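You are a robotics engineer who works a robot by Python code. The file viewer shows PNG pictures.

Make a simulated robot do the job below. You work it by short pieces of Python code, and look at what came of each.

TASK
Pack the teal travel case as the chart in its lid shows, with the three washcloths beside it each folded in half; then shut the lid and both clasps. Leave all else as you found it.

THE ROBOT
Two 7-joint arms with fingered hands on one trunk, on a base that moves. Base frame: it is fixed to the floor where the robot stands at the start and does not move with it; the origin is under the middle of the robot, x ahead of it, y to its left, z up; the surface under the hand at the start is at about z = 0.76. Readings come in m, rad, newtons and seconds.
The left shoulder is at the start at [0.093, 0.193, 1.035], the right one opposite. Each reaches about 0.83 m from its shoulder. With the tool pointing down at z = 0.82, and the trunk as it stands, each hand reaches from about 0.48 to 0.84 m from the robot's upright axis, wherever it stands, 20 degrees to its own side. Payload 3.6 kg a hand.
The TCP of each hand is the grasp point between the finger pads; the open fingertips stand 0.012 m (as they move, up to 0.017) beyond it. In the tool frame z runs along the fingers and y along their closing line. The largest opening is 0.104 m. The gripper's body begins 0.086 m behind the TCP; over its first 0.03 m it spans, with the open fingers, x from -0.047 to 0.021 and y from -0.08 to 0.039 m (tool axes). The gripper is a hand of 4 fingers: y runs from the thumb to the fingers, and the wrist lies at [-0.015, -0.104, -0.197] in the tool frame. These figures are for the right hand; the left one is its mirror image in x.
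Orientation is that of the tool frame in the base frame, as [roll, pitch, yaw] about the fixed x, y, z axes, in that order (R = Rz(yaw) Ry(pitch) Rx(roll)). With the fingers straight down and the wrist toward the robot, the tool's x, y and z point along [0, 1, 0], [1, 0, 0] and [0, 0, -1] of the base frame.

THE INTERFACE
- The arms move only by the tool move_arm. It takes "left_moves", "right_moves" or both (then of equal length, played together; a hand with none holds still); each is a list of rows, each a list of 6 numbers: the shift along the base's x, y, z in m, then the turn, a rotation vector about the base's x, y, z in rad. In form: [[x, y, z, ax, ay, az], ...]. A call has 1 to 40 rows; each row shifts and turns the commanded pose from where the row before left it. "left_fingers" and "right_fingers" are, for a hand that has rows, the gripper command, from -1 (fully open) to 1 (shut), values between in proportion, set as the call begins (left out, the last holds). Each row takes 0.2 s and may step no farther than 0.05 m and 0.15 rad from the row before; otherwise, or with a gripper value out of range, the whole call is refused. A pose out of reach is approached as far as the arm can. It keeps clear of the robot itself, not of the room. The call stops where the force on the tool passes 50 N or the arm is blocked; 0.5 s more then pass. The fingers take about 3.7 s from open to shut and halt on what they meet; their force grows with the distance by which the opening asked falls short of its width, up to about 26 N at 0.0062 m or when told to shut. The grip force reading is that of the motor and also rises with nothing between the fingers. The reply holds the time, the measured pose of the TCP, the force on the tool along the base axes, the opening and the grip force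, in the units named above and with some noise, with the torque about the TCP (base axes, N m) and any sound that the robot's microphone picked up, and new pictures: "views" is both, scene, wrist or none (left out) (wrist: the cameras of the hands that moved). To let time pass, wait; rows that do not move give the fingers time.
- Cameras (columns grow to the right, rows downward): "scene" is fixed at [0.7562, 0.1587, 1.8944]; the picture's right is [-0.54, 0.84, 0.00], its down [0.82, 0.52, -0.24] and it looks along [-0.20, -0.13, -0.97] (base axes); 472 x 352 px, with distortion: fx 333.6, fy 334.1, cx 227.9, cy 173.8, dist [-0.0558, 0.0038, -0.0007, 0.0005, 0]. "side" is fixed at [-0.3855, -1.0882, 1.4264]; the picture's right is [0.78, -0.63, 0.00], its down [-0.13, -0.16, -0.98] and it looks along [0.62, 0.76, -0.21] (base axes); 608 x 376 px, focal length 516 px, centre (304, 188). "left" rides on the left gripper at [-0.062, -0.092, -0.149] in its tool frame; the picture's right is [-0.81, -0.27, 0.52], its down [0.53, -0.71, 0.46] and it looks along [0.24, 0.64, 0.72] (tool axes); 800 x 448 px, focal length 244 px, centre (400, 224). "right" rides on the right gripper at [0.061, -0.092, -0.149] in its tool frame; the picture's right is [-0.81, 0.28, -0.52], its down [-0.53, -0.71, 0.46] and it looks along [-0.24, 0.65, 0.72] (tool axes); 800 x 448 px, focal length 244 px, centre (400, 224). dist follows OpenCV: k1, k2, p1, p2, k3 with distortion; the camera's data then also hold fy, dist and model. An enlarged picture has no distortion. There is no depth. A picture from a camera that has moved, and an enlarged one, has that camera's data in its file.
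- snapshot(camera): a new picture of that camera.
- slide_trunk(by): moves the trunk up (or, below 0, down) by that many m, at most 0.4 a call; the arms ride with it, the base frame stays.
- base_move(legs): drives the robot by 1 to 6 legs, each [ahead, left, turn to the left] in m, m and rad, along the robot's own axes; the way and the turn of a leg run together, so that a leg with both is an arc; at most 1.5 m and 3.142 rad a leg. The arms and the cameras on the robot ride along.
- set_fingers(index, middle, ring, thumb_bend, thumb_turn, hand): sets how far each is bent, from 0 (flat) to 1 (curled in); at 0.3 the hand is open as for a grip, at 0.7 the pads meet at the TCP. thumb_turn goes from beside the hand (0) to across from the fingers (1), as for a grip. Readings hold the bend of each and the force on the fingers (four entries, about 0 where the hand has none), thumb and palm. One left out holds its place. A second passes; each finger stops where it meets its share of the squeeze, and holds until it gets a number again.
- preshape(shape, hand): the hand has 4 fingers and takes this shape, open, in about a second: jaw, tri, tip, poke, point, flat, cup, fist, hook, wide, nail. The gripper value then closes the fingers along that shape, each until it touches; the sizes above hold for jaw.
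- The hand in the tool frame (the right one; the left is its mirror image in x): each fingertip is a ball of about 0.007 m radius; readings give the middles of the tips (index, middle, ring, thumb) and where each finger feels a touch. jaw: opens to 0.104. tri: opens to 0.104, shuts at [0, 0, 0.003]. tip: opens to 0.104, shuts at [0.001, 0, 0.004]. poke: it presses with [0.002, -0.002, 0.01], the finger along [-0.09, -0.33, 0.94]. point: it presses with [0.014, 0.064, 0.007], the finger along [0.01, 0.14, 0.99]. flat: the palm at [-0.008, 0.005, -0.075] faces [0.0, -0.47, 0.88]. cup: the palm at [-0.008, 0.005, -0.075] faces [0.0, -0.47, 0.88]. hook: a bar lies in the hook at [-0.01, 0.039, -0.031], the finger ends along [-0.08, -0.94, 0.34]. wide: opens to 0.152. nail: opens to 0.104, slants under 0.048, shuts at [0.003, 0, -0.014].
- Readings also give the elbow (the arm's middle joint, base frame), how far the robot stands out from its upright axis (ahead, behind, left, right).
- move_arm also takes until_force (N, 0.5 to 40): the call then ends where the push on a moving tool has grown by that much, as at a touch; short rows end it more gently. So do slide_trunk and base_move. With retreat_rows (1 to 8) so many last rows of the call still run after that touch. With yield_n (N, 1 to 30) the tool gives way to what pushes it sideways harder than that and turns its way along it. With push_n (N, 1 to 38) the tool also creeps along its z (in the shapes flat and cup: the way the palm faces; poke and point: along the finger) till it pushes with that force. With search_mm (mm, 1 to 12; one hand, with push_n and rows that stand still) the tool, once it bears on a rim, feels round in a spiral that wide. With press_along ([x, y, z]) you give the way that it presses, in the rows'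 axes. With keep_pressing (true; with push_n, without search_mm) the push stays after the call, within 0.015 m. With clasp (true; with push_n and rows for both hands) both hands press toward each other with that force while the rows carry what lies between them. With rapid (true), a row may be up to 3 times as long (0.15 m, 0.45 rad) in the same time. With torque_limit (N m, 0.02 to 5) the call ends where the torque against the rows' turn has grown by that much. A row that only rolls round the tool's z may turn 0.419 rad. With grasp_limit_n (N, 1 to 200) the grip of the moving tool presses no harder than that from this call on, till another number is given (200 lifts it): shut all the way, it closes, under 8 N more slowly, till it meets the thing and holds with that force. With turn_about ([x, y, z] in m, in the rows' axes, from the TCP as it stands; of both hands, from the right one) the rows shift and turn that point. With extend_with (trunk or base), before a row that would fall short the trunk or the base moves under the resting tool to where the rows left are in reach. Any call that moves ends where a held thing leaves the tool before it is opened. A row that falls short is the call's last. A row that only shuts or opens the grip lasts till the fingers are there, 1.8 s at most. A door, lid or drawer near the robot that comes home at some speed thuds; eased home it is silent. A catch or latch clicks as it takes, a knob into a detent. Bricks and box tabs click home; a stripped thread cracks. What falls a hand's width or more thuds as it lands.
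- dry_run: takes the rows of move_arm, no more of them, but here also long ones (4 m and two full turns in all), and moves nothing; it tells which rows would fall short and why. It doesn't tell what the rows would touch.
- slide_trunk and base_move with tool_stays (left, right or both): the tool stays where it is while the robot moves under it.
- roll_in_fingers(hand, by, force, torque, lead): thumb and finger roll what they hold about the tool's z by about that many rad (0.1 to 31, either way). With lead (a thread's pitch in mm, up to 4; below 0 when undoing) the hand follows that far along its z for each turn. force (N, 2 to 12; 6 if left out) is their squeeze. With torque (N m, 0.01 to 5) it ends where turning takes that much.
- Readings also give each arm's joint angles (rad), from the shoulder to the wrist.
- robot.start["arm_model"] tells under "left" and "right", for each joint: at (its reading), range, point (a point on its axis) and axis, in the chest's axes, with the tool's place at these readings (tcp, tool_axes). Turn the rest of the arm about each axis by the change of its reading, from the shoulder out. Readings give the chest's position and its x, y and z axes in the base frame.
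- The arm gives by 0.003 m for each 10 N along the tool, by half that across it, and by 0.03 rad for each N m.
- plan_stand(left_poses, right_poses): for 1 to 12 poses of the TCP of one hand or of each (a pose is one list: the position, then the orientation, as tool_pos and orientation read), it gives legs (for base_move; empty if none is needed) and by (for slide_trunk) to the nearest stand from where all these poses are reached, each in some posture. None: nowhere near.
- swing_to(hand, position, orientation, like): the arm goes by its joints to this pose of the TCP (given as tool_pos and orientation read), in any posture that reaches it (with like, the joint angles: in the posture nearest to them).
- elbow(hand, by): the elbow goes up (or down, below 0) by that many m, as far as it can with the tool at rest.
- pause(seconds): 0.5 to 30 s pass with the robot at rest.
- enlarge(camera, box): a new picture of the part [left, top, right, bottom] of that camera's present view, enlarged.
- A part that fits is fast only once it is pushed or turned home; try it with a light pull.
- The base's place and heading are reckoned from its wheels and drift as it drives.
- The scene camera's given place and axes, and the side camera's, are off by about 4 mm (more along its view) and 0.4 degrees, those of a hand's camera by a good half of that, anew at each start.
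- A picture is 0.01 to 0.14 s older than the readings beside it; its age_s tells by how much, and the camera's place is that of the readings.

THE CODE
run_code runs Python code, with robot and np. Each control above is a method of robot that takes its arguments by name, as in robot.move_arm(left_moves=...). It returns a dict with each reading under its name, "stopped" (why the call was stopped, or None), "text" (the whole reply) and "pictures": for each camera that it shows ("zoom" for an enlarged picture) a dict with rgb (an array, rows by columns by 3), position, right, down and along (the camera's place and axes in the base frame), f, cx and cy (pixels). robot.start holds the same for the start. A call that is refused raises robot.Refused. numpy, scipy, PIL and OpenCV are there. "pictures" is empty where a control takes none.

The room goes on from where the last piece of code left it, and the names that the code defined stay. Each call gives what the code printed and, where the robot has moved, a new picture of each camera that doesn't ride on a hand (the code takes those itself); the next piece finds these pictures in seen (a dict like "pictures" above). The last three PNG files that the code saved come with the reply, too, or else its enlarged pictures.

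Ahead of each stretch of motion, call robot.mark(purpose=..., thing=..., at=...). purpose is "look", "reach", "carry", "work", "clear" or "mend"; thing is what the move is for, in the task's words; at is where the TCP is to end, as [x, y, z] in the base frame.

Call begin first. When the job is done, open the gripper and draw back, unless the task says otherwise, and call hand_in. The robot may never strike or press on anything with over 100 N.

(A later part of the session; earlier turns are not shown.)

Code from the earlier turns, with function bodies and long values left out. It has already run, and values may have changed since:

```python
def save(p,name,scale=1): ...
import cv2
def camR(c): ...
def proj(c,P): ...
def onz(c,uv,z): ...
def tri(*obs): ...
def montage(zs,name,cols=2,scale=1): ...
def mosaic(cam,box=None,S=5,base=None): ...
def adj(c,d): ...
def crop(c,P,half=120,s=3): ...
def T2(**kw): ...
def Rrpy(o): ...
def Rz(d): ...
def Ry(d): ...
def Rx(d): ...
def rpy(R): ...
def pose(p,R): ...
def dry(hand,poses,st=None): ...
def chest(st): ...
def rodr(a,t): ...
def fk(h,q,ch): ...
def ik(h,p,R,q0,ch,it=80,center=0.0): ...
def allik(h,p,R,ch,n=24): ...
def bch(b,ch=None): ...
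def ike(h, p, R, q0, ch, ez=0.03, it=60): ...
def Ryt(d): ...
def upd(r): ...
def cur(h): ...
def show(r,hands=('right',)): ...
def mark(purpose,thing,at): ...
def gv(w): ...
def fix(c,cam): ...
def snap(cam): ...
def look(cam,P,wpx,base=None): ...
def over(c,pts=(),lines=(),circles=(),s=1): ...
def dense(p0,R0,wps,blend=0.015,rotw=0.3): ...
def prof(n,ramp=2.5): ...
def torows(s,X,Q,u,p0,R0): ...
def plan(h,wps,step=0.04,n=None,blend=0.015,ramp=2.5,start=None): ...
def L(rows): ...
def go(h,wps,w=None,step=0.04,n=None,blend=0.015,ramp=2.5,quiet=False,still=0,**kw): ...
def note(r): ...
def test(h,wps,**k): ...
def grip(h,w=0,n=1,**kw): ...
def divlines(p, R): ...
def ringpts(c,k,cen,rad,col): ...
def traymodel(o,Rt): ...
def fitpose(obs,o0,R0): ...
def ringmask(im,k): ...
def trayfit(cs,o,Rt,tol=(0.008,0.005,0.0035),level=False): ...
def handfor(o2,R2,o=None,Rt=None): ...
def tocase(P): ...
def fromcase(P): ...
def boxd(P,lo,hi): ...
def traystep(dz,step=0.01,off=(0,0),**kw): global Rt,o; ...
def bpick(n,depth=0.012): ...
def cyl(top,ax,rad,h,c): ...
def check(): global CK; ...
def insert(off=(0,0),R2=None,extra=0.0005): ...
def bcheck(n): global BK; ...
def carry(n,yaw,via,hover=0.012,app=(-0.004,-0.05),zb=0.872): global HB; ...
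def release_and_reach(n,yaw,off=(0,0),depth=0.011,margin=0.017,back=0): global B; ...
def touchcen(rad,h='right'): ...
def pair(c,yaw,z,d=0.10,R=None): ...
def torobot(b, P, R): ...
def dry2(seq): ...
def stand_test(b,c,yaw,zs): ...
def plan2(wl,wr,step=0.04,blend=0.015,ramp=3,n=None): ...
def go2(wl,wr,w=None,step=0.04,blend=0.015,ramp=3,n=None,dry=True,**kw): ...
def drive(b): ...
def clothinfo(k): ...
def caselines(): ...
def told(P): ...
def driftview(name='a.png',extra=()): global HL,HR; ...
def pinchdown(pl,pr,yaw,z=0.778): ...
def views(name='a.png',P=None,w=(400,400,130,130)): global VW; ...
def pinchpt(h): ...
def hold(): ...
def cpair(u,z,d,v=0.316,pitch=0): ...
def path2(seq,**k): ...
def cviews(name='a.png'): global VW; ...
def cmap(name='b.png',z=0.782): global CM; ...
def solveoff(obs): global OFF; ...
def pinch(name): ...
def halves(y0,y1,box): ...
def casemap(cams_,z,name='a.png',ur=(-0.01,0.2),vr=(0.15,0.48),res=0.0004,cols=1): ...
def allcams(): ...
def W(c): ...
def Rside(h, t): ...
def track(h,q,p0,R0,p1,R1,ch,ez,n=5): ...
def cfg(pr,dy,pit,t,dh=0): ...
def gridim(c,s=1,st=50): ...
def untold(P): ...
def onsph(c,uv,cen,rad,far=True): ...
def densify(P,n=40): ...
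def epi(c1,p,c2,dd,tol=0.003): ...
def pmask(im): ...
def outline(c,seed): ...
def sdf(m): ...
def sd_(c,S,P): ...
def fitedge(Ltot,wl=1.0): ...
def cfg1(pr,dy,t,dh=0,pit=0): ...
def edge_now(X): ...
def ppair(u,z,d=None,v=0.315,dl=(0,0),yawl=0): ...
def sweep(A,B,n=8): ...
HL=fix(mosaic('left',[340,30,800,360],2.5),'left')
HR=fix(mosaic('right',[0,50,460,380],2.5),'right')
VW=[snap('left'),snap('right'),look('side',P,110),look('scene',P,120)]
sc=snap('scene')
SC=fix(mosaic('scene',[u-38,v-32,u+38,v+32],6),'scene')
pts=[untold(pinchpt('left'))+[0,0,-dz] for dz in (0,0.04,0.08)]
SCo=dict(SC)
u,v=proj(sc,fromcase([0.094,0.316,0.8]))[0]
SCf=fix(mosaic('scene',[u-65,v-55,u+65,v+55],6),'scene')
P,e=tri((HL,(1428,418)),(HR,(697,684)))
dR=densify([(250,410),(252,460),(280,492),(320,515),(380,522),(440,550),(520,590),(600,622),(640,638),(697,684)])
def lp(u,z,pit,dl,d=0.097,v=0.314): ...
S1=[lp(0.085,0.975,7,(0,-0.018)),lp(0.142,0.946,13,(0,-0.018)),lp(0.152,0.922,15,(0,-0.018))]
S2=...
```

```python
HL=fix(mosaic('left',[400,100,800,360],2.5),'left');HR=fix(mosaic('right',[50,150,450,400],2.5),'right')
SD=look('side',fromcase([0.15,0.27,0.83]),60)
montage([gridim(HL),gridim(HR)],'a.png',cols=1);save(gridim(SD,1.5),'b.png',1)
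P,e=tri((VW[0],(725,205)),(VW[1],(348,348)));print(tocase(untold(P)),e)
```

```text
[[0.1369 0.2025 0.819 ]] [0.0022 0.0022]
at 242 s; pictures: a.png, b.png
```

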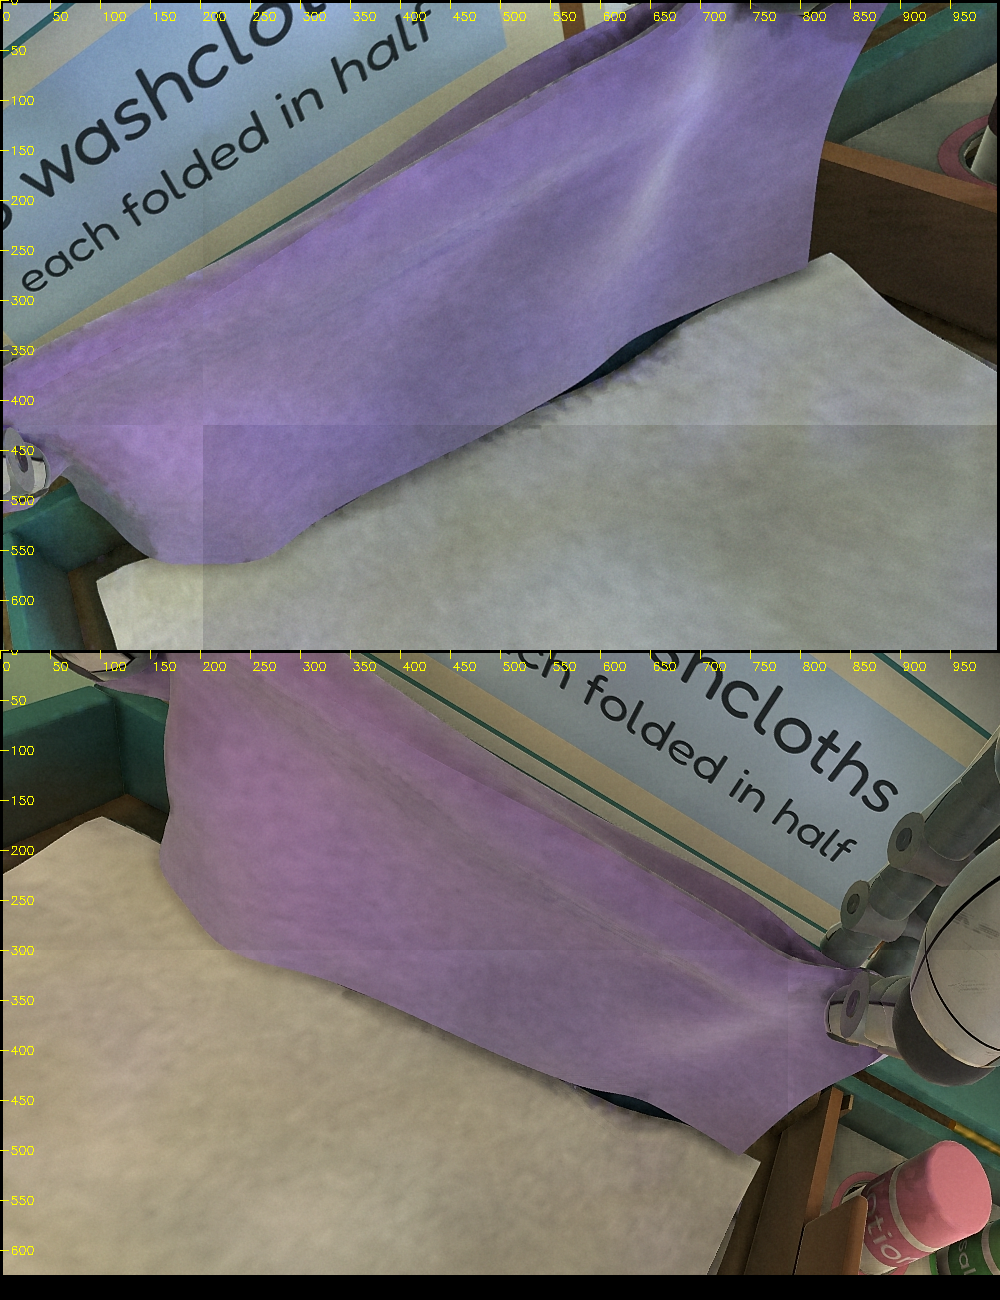

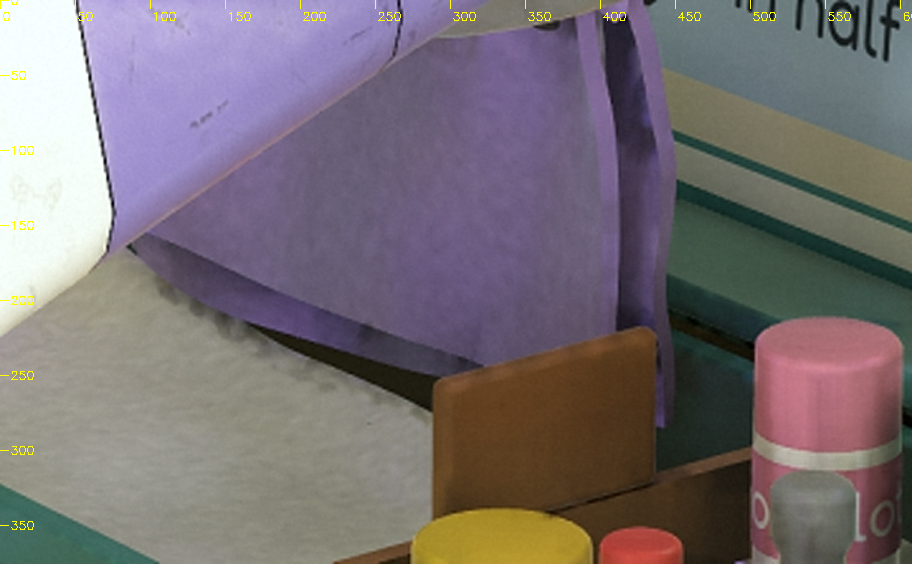

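```python
S2=[lp(0.13,0.91,15,(0.002,-0.018)),lp(0.098,0.877,14,(0.008,-0.014)),lp(0.071,0.846,11,(0.014,-0.007)),lp(0.052,0.819,8,(0.018,0))]
mark('work','purple washcloth',(S2[-1][0][0]+S2[-1][1][0])/2)
r=path2(S2,step=0.012,blend=0.012)
cviews()
```

```text
t 245.0 stopped None
left [0.6558 0.3689 0.819 ] rot [ 0.1 -8.2 -1.9] F [0.5, -1.7, 0.1] T [0.06, 0.05, 0.02] w 0.0 g 26.0 ff [0.1, 0.0, 0.0, 0.0, 0.0, 0.0] q [-0.524, 1.963, 0.925, 1.784, 1.093, -0.642, 0.833]
right [0.6308 0.1759 0.8187] rot [-0.  -7.9 -2.1] F [0.2, 1.6, 0.4] T [0.02, -0.03, -0.03] w 0.0 g 26.1 ff [0.1, 0.0, 0.0, 0.0, 0.1, 0.0] q [2.121, -0.035, -1.593, 1.468, 0.709, -1.55, 1.588]
  > left joints allow a turn about the tool's z of: [0.175, -2.269]
  > right joints allow a turn about the tool's z of: [0.873, -2.269]
elbows [0.269, 0.499, 1.077] [0.46, -0.121, 1.01]
at 245 s; pictures: scene, side, a.png
```

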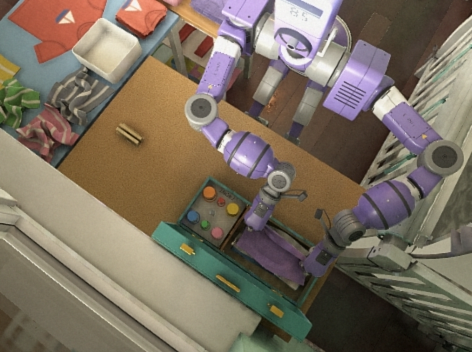

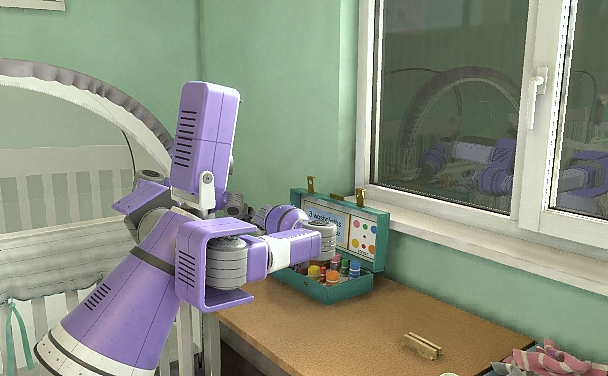

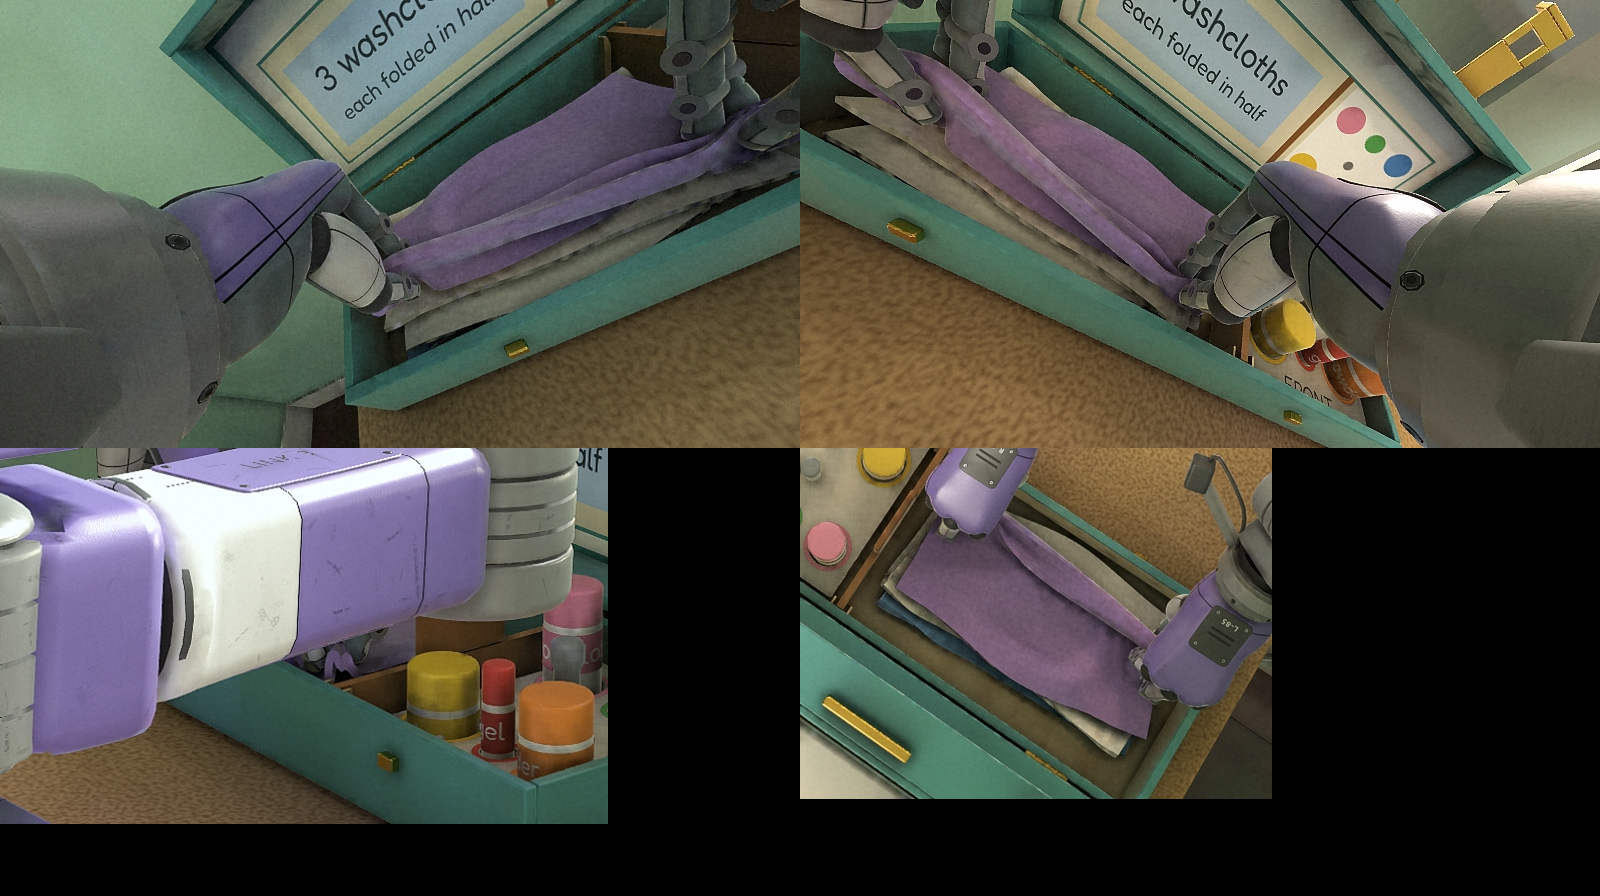

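```python
(pl3,Rl3),(pr3,Rr3)=cur('left'),cur('right')
mark('clear','purple washcloth',(pl3+pr3)/2+[-0.04,0,0.11])
r=upd(robot.move_arm(left_moves=[[0.]*6]*3,right_moves=[[0.]*6]*3,left_fingers=gv(0.024),right_fingers=gv(0.022)));show(r,('left','right'))
wl=[(pl3+[-0.003,0,0.018],Rl3),(pl3+[-0.02,0,0.045],Rl3),(pl3+[-0.035,-0.005,0.12],Rl3)]
wr=[(pr3+[-0.002,0,0.018],Rr3),(pr3+[-0.012,0,0.045],Rr3),(pr3+[-0.03,-0.02,0.12],Rr3)]
r=go2(wl,wr,step=0.018,blend=0.012)
cviews()
```

```text
t 246.7 stopped None
left [0.6558 0.3691 0.8192] rot [ 0.1 -8.2 -1.9] F [0.5, -0.2, 0.2] T [0.02, 0.09, 0.0] w 0.0224 g 3.6 ff [0.1, 0.0, 0.1, 0.1, 0.1, 0.0] q [-0.524, 1.963, 0.925, 1.782, 1.096, -0.642, 0.831]
right [0.6308 0.1756 0.8187] rot [-0.1 -7.9 -2.1] F [0.0, 0.0, 0.0] T [0.0, 0.0, 0.01] w 0.024 g 0.1 ff [0.1, 0.1, 0.0, 0.0, 0.0, 0.0] q [2.121, -0.035, -1.593, 1.468, 0.71, -1.55, 1.588]
t 249.6 stopped None
left [0.6203 0.3637 0.9387] rot [ 0.1 -8.2 -1.9] F [0.5, -0.2, 0.1] T [0.04, 0.07, 0.01] w 0.0228 g 0.1 ff [0.0, 0.0, 0.0, 0.0, 0.0, 0.0] q [-0.218, 1.871, 0.988, 1.906, 1.346, -0.948, 0.656]
right [0.6014 0.1559 0.9386] rot [-0.1 -7.9 -2.1] F [-0.1, 0.2, -0.1] T [-0.02, -0.03, -0.02] w 0.024 g 0.1 ff [0.0, 0.0, 0.1, 0.0, 0.0, 0.1] q [2.299, 0.023, -1.405, 1.62, 0.881, -1.761, 1.529]
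  > left joints allow a turn about the tool's z of: [2.443, -2.443]
  > right joints allow a turn about the tool's z of: [1.047, -2.618]
elbows [0.23, 0.509, 1.1] [0.461, -0.139, 1.07]
at 250 s; pictures: scene, side, a.png
```

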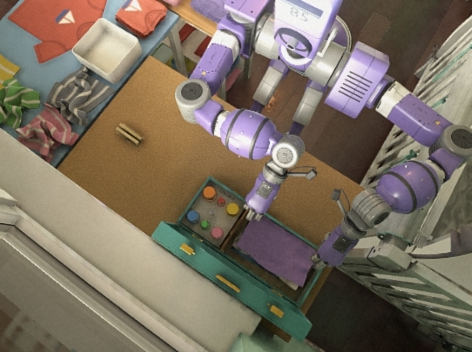

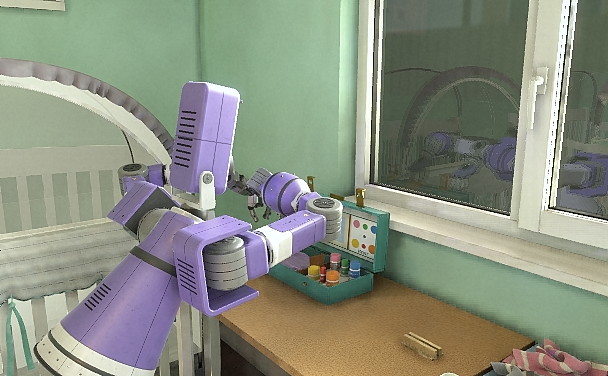

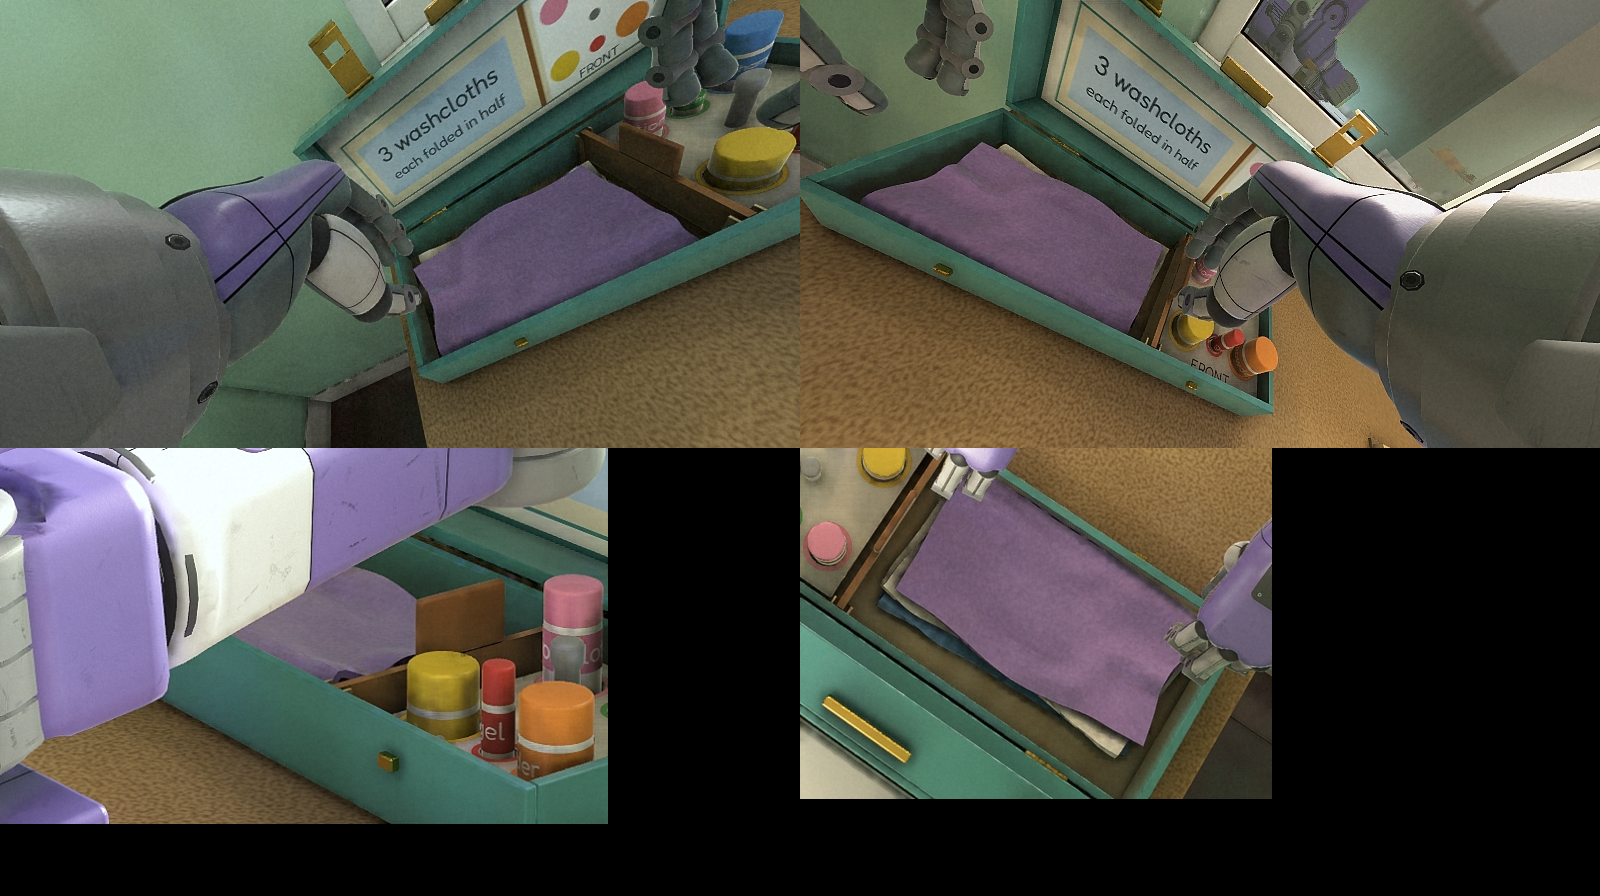

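```python
AC=allcams()
casemap(AC,0.808,'a.png',cols=1)
SDz=look('side',fromcase([0.08,0.26,0.81]),50)
z1=look('right',told(fromcase([0.08,0.20,0.80])),160);z2=look('left',told(fromcase([0.08,0.43,0.80])),160);z3=look('left',told(fromcase([0.08,0.20,0.80])),200)
montage([SDz,z1,z2,z3],'b.png')
```

```text
at 250 s; pictures: a.png, b.png
```

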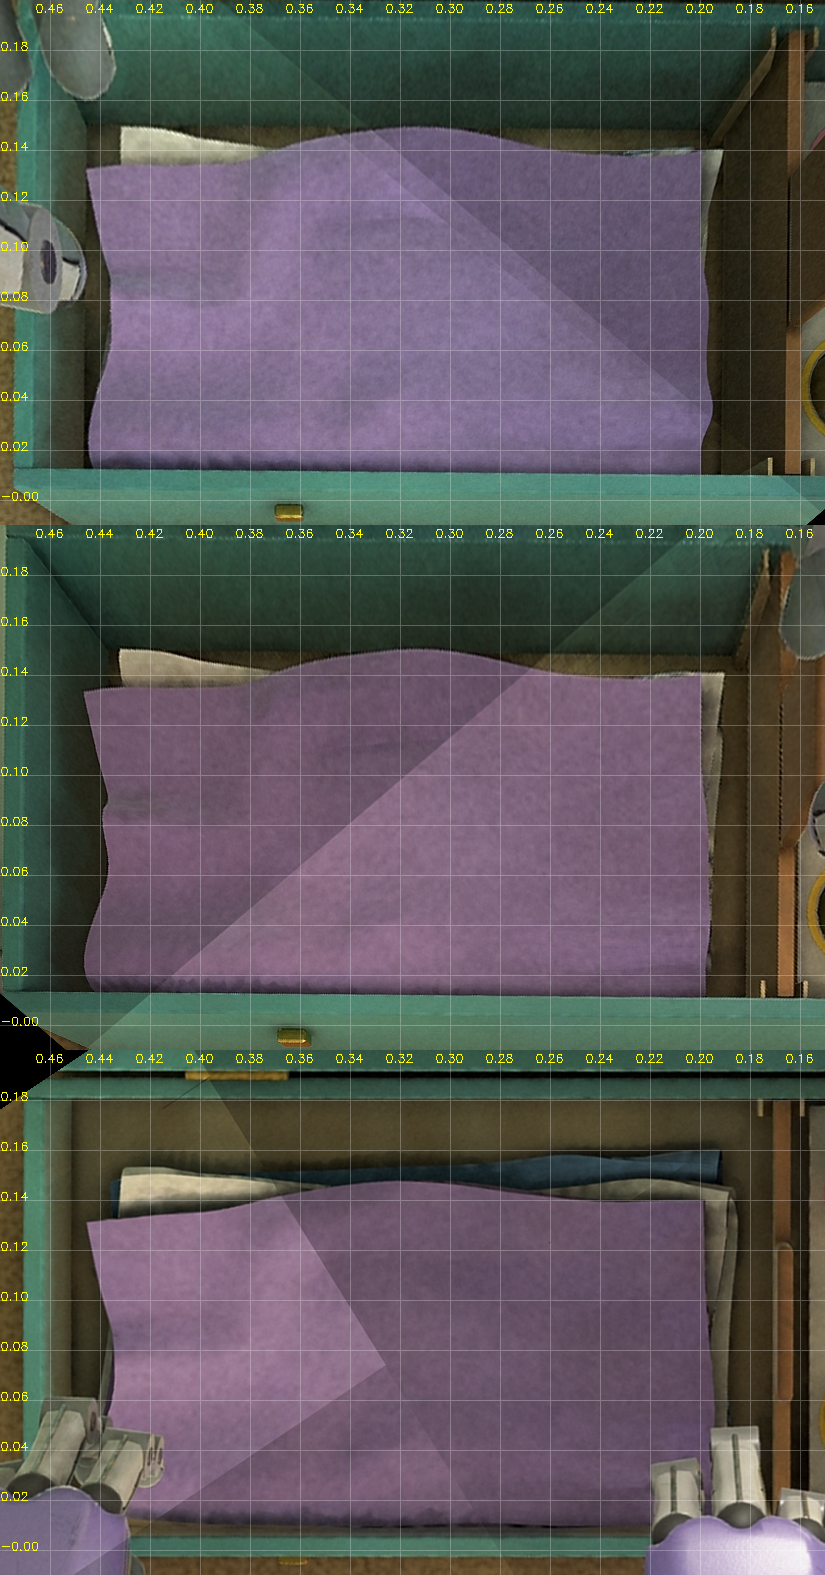

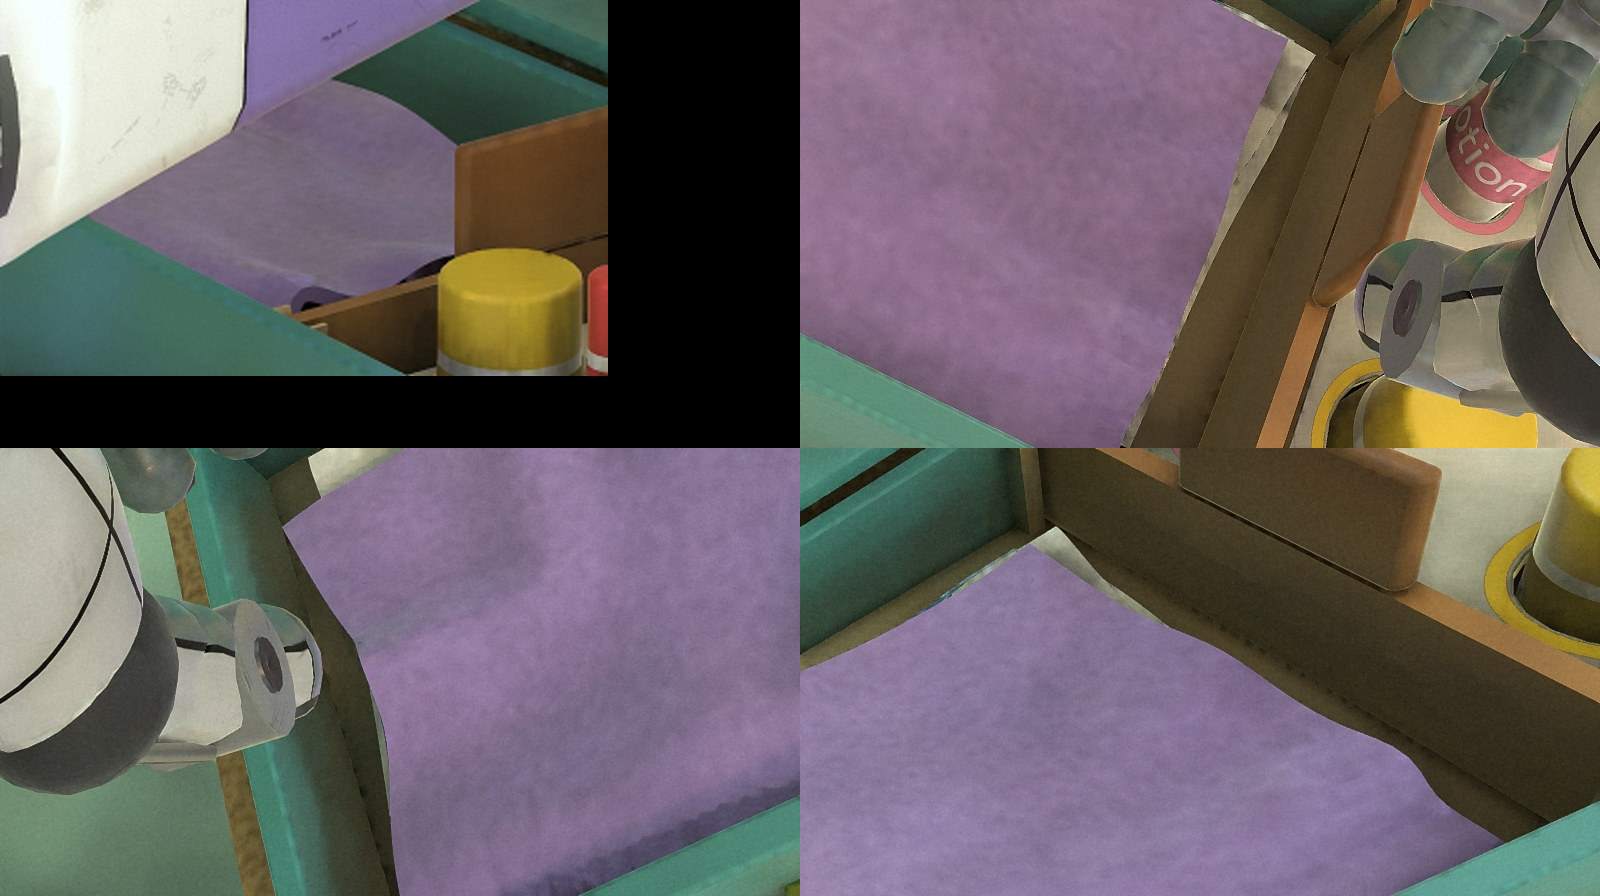

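```python
def avgzoom(cam,P,wpx,n=6):
    b=snap(cam);zs=[look(cam,P,wpx,base=b) for i in range(n)];z=dict(zs[0]);z['rgb']=np.mean([q['rgb'].astype(np.float32) for q in zs],0);return z
Pq=told(fromcase([0.085,0.385,0.808]))
ZL=avgzoom('left',Pq,260);ZR=avgzoom('right',Pq,260)
sc=snap('scene');ZS=avgzoom('scene',fromcase([0.085,0.385,0.808]),78)
def samp(c,z,us,vs,hand=True):
    U,V=np.meshgrid(us,vs,indexing='ij');P=fromcase(np.c_[U.ravel(),V.ravel(),np.full(U.size,z)] )
    if hand: P=told(P)
    uv=proj(c,P)-0.5;g=c['rgb'].mean(2).astype(np.float32)
    return cv2.remap(g,uv[:,0].reshape(U.shape).astype(np.float32),uv[:,1].reshape(U.shape).astype(np.float32),cv2.INTER_LINEAR)
us=np.arange(0.16,0.0,-0.0003);vs=np.arange(0.455,0.31,-0.0003);zs=np.arange(0.79,0.83,0.0005)
def hp(a): 
    b=cv2.GaussianBlur(a,(0,0),1.5)-cv2.GaussianBlur(a,(0,0),6);return b/np.sqrt(cv2.GaussianBlur(b*b,(0,0),8)+0.05)
S_=np.array([cv2.GaussianBlur(hp(samp(ZL,z,us,vs))*hp(samp(ZR,z,us,vs)),(0,0),10) for z in zs])
Hm=zs[S_.argmax(0)];cf=S_.max(0)
im=cv2.applyColorMap(np.clip((Hm-0.795)/0.03*255,0,255).astype(np.uint8),cv2.COLORMAP_JET)[...,::-1].copy();im[cf<0.25]=0
a=samp(ZL,0.808,us,vs);a=np.clip((a-a.mean())*4+128,0,255).astype(np.uint8)
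b=samp(ZS,0.808,us,vs,False);b=np.clip((b-b.mean())*4+128,0,255).astype(np.uint8)
montage([im,np.dstack([a]*3),np.dstack([b]*3)],'a.png',cols=3)
for i in range(60,500,33): print(round(us[i],3),[int(round(Hm[i,j]*1000))-800 if cf[i,j]>0.25 else None for j in range(50,480,33)])
print(np.round(vs[50:480:33],3))
```

```text
0.142 [None, 9, 17, 14, 10, 8, 17, 18, 13, 14, 15, 16, 17, 18]
0.132 [11, 11, 13, 13, 13, 14, 19, 28, 19, 22, 24, 26, 27, 28]
0.122 [11, 23, 9, 24, 24, 25, 8, 11, 10, 10, 7, 7, 5, 5]
0.112 [9, 10, 8, 6, 6, 6, 8, 10, 4, 3, 5, 4, 4, 3]
0.102 [8, 10, 9, 7, 5, 6, 8, 7, 4, 4, 5, 3, 3, 3]
0.093 [8, 8, 8, 8, 5, 7, 7, 7, 5, 6, 4, 5, 3, 5]
0.083 [None, 14, 11, 10, 9, 8, 7, 6, 5, 4, 4, 4, 4, 4]
0.073 [None, 17, 12, 9, 9, 7, 6, 7, 5, 5, 4, 3, 3, 2]
0.063 [5, 12, 9, 7, 7, 6, 6, 6, 5, 6, 4, 4, 4, 4]
0.053 [8, 8, 8, 7, 6, 6, 6, 6, 6, 5, 5, 6, 6, 6]
0.043 [11, 10, 10, 9, 8, 8, 8, 8, 8, 6, 6, 7, 7, 7]
0.033 [13, 13, 13, 12, 11, 12, 11, 11, 10, 8, 9, 9, 9, None]
0.023 [14, 15, 15, 13, 14, 12, 12, 12, 12, 10, 10, 11, None, None]
0.013 [None, 20, 29, 12, 12, 11, 11, 12, 11, 11, 28, 29, None, None]
[0.44  0.43  0.42  0.41  0.4   0.39  0.381 0.371 0.361 0.351 0.341 0.331 0.321 0.311]
at 250 s; pictures: a.png
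```

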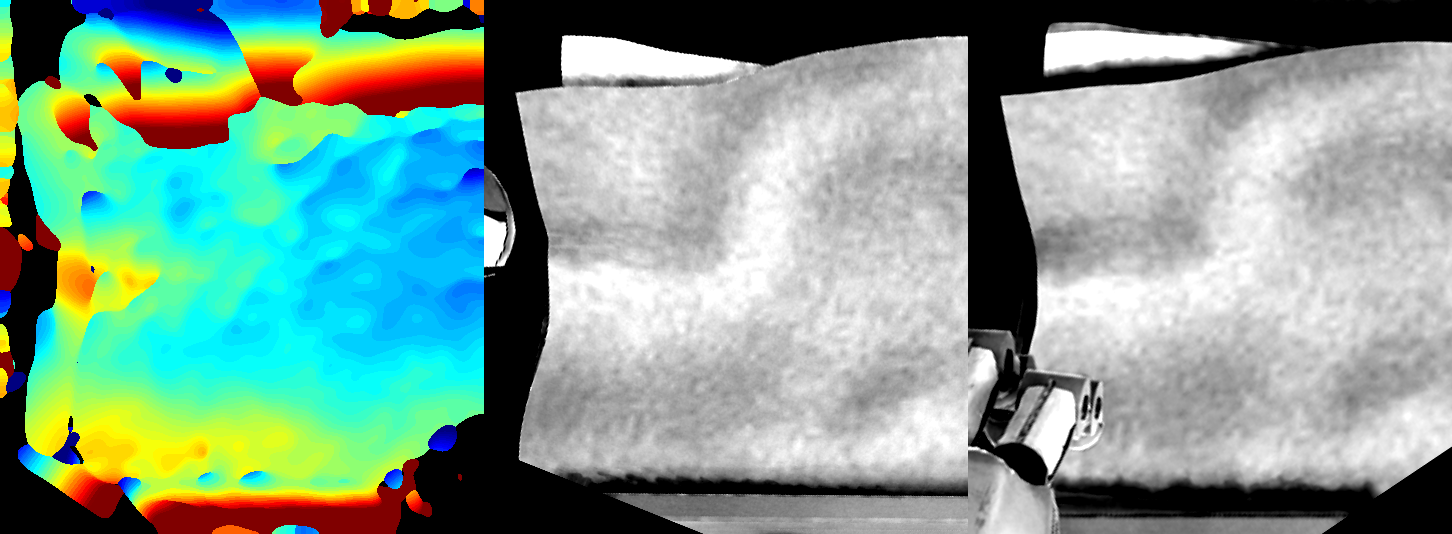

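```python
def prep(c,mask,s1,s2):
    g=c['rgb'].astype(np.float32).mean(2);m=mask.astype(np.float32)
    n=lambda s:cv2.GaussianBlur(g*m,(0,0),s)/(cv2.GaussianBlur(m,(0,0),s)+1e-3)
    b=(n(s1)-n(s2))/(n(s2)+1)*m;b=np.clip(b,-0.04,0.04)
    d=dict(c);d['rgb']=np.dstack([b]*3);return d
def hmap(A,B,us,vs,zs,sg=10):
    out=[]
    for z in zs:
        a=samp(A,z,us,vs);b=samp(B,z,us,vs);a=cv2.GaussianBlur(a,(0,0),1.5);b=cv2.GaussianBlur(b,(0,0),1.5)
        G=lambda x:cv2.GaussianBlur(x,(0,0),sg)
        out.append(G(a*b)/np.sqrt((G(a*a)+2e-6)*(G(b*b)+2e-6)))
    out=np.array(out);return zs[out.argmax(0)],out.max(0)
def wmask(im):
    f=cv2.GaussianBlur(im.astype(np.float32),(0,0),1.5);R_,G_,B_=f[...,0],f[...,1],f[...,2]
    m=((G_>80)&(abs(R_-G_)<22)&(B_<G_+6)&(B_>G_*0.72)).astype(np.uint8);return cv2.erode(m,np.ones((7,7)))
pm=lambda im:cv2.erode(pmask(cv2.GaussianBlur(im.astype(np.float32),(0,0),1.5)),np.ones((7,7)))
Hp,cp=hmap(prep(ZL,pm(ZL['rgb']),1,9),prep(ZR,pm(ZR['rgb']),0.8,7),us,vs,zs)
zs2=np.arange(0.78,0.82,0.0005)
Hw,cw=hmap(prep(HL,wmask(HL['rgb']),1,9),prep(HR,wmask(HR['rgb']),0.8,7),us,vs,zs2,12)
def jet(H,c,lo=0.785,hi=0.82):
    im=cv2.applyColorMap(np.clip((H-lo)/(hi-lo)*255,0,255).astype(np.uint8),cv2.COLORMAP_JET)[...,::-1].copy();im[c<0.3]=0;return im
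montage([jet(Hp,cp),jet(Hw,cw),jet(Hp-Hw,np.minimum(cp,cw),0,0.025)],'a.png',cols=3)
print(np.round(vs[50:480:33],3))
for nm,H_,c_ in (('purple',Hp,cp),('white',Hw,cw)):
    print(nm)
    for i in range(60,400,33): print(round(us[i],3),' '.join('%4.0f'%(H_[i,j]*1000-800) if c_[i,j]>0.3 else '   .' for j in range(50,480,33)))
```

```text
[0.44  0.43  0.42  0.41  0.4   0.39  0.381 0.371 0.361 0.351 0.341 0.331 0.321 0.311]
purple
0.142    .    .    .    .    .    .    .    .    .    .    .    .    .    .
0.132    .    .    .    .    .    .    .    .    .    .    .    4    2    5
0.122    .    .    .    .    .    .    .    .    .    .    .    9    6    6
0.112    .    .    .    .    .    .    .    .    .    .    .    .    .    .
0.102    .    .    .    .    .    .    .    .    .    .    .    .    .    .
0.093    .    .    .    .    .    .    .    .    .    .    .    .    .    .
0.083    .    .    .    .    .    .    .    .    .    .    .    .    .    .
0.073    .    .    .    .    .    .    .    .    .    .    .    .    .    .
0.063    .    .    .    .    .    .    .    .    .    .    .    .    1    4
0.053    .    .    .    .    .    .    .    .    .    .    .    5    4    6
0.043    .    .    .    .    8    6    .    .    .    .    .    .    .    7
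white
0.142    8   12    9    8   16   16  -15   -3    .   -2  -16   -1    2   -9
0.132   -4   -0   -2   -2   -1    4   14    6   19   -4   -5   -1    9   -3
0.122    .    2   -3   -3    .   -6   -6   -7   -5   -5   -8   -6   -5   -4
0.112    .    .    .    .   -7   -6   -7   -7   -7   -7   -7   -7   -7   -8
0.102    .    .    .    .    .    .   -5   -6   -7   -8   -8   -7   -8   -9
0.093    .    .    .    .    .    .    .    .    .    .   -8   -7   -8   -8
0.083    .    .    .    .    .    .    .    .    .    .    .    .   -6   -7
0.073    .    .    .    .    .    .    .    .    .    .    .    .    .    .
0.063    .    .    .    .    .    .    .    .    .    .    .    .    .    .
0.053    .    .    .    .    .    .    .    .    .    .    .    .    .    .
0.043    .    .    .    .    .    .    .    .    .    .    .    .    .    .
at 250 s; pictures: a.png
```

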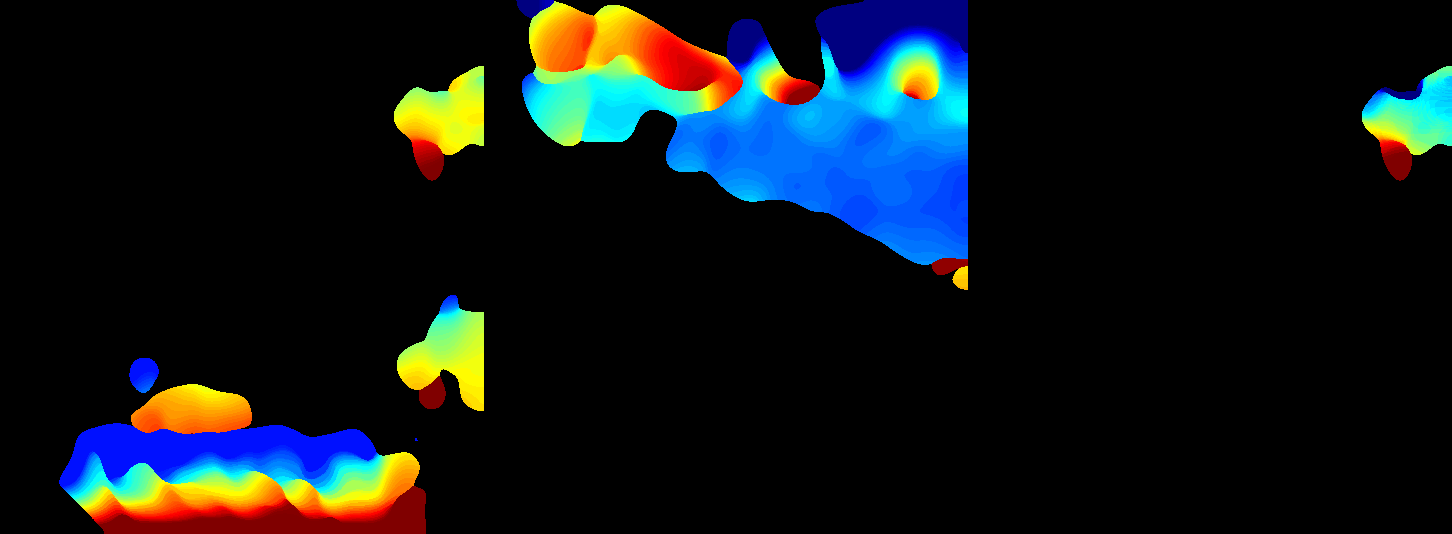

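```python
poly=np.array([(0.130,0.442),(0.132,0.40),(0.138,0.37),(0.145,0.33),(0.145,0.28),(0.02,0.28),(0.02,0.441),(0.04,0.440),(0.06,0.434),(0.088,0.433)])
def gmask(c,hand=True):
    P=fromcase(np.c_[poly,np.full(len(poly),0.809)]);uv=proj(c,told(P) if hand else P)
    m=np.zeros(c['rgb'].shape[:2],np.uint8);cv2.fillPoly(m,[np.round(uv).astype(np.int32)],1);return m
Hp,cp=hmap(prep(ZL,gmask(ZL),1,9),prep(ZR,gmask(ZR),0.8,7),us,vs,zs,9)
montage([jet(Hp,cp,0.798,0.82)],'a.png',cols=1,scale=1.5)
print('     ',' '.join('%4.0f'%(v*1000) for v in vs[67:480:17]))
for i in range(84,450,17): print('%5.3f'%us[i],' '.join('%4.0f'%(Hp[i,j]*1000-800) if cp[i,j]>0.3 else '   .' for j in range(67,480,17)))
```

```text
435  430  425  420  414  409  404  399  394  389  384  379  374  369  363  358  353  348  343  338  333  328  323  318  312
0.135    9    7    8    9    9    9    6    7    8    7    9   10   10   13   12   12   15   17   20   20   17   10   10   10   10
0.130   11   11   10   10   11   12    7    7    8    9    5    8   10   14   11    9   25   25   25   24   12   10   11    6    6
0.125   12   10   11    9    8    7    8    7    6    8    8    8   10   10   10   10   28   29   29   27   28    7    6    6    7
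0.120   13   10   11    6    8    8    6    7    6    7    8    9   11   11    9   11    8    9    6    4    6    8    3    5    5
0.114    7   10   13    7    9    6    6    6    6    6    7    9    9    9    9    5    7    5    4    5    5    4    3    3    2
0.109    9   10    8    8    6    7    6    6    7    6    8    9   11    4    5    6    3    4    5    7    4    5    4    4    5
0.104   -9   10    9    9    7    8    5    5    6    7    7    8    8    6    5    4    4    4    4    5    4    3    2    1    0
0.099    6    2    4    7    7    7    5    4    6    5    8    8    9    3    3    4    5    5    5    4    3    4    4    3    3
0.094    9    8    7    8    9    9    6    6    7    6    8    8    8    6    6    5    6    5    5    4    4    4    4    3    4
0.089   12   13   10   11   12    9    6    7    5    7    7    7    7    6    5    5    6    6    5    5    4    4    3    4    4
0.084    7    9   11   14   11   10    7    8    7    8    7    7    7    6    5    5    4    4    4    5    4    4    4    4    4
0.079    9   12   14   15   14   13    8    9    9    9    8    8    5    6    5    4    4    5    5    4    4    4    4    4    5
0.074   11   13   13   12   13    8   10    9    8    7    8    6    6    6    5    5    5    5    5    4    4    4    4    3    2
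0.069   11   12   13   12    8   10    9    7    7    8    7    5    5    6    5    5    5    5    4    4    4    4    4    3    3
0.063   10   11   10    9    8    7    8    6    6    7    6    6    6    6    5    5    5    6    5    4    4    4    4    3    4
0.058    9    9    9    8    7    7    7    7    6    5    5    5    6    6    6    6    5    5    5    4    5    5    5    4    5
0.053    8    9    9    8    7    6    6    6    6    6    6    6    6    6    7    5    5    5    5    5    6    6    6    5    6
0.048    9   10    9    8    8    7    6    7    7    7    7    6    7    7    7    6    6    6    6    6    7    6    6    6    6
0.043   10   11   10   10    9    9    8    9    8    8    8    8    8    8    7    8    7    6    6    7    8    7    8    8    7
0.038   12   12   12   12   12   12   10   10    9    9   10   10    9    9    9    8    7    7    8    8    8    9    9    8    7
0.033   13   14   14   13   13   12   12   12   12   12   11   12   12   11   10    9    8    9    9    9    8    9    8    8    7
0.028   14   15   15   14   14   13   13   13   15   13   13   12   12   12   11   11   10   10   10    9    9    8    8    7    8
at 250 s; pictures: a.png
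```

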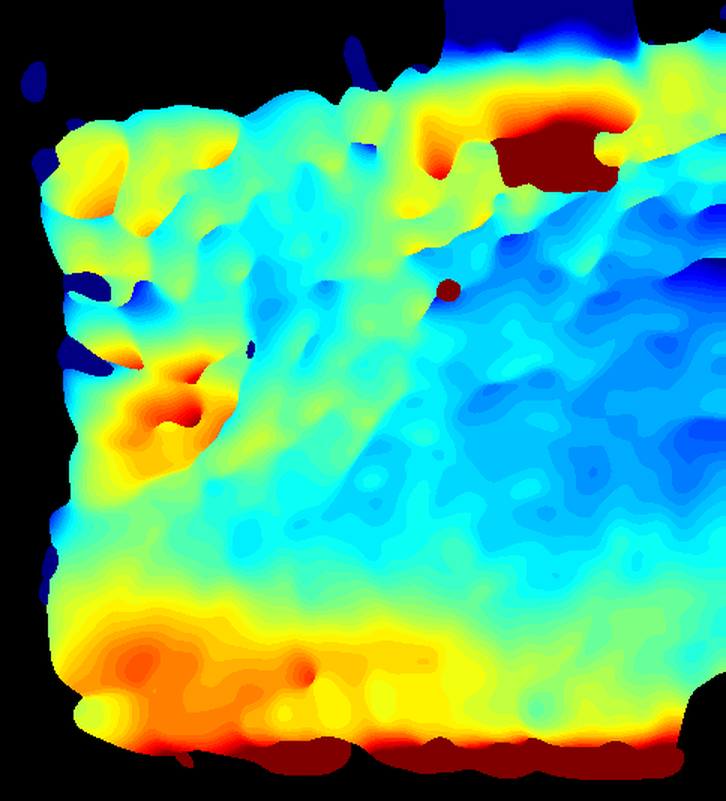

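```python
Ph=fromcase([0.245,0.234,1.015])
ZH=[look('right',told(Ph),140),look('left',told(Ph),140),look('side',Ph,70),look('scene',Ph,78)]
montage([gridim(z) for z in ZH],'a.png')
Pk=fromcase([0.235,0.105,1.03]);Pk2=fromcase([0.235,0.365,1.03])
ZK=[look('right',told(Pk),140),look('left',told(Pk2),140),look('side',Pk,70),look('scene',Pk,78)]
montage([gridim(z) for z in ZK],'b.png')
```

```text
at 250 s; pictures: a.png, b.png
```

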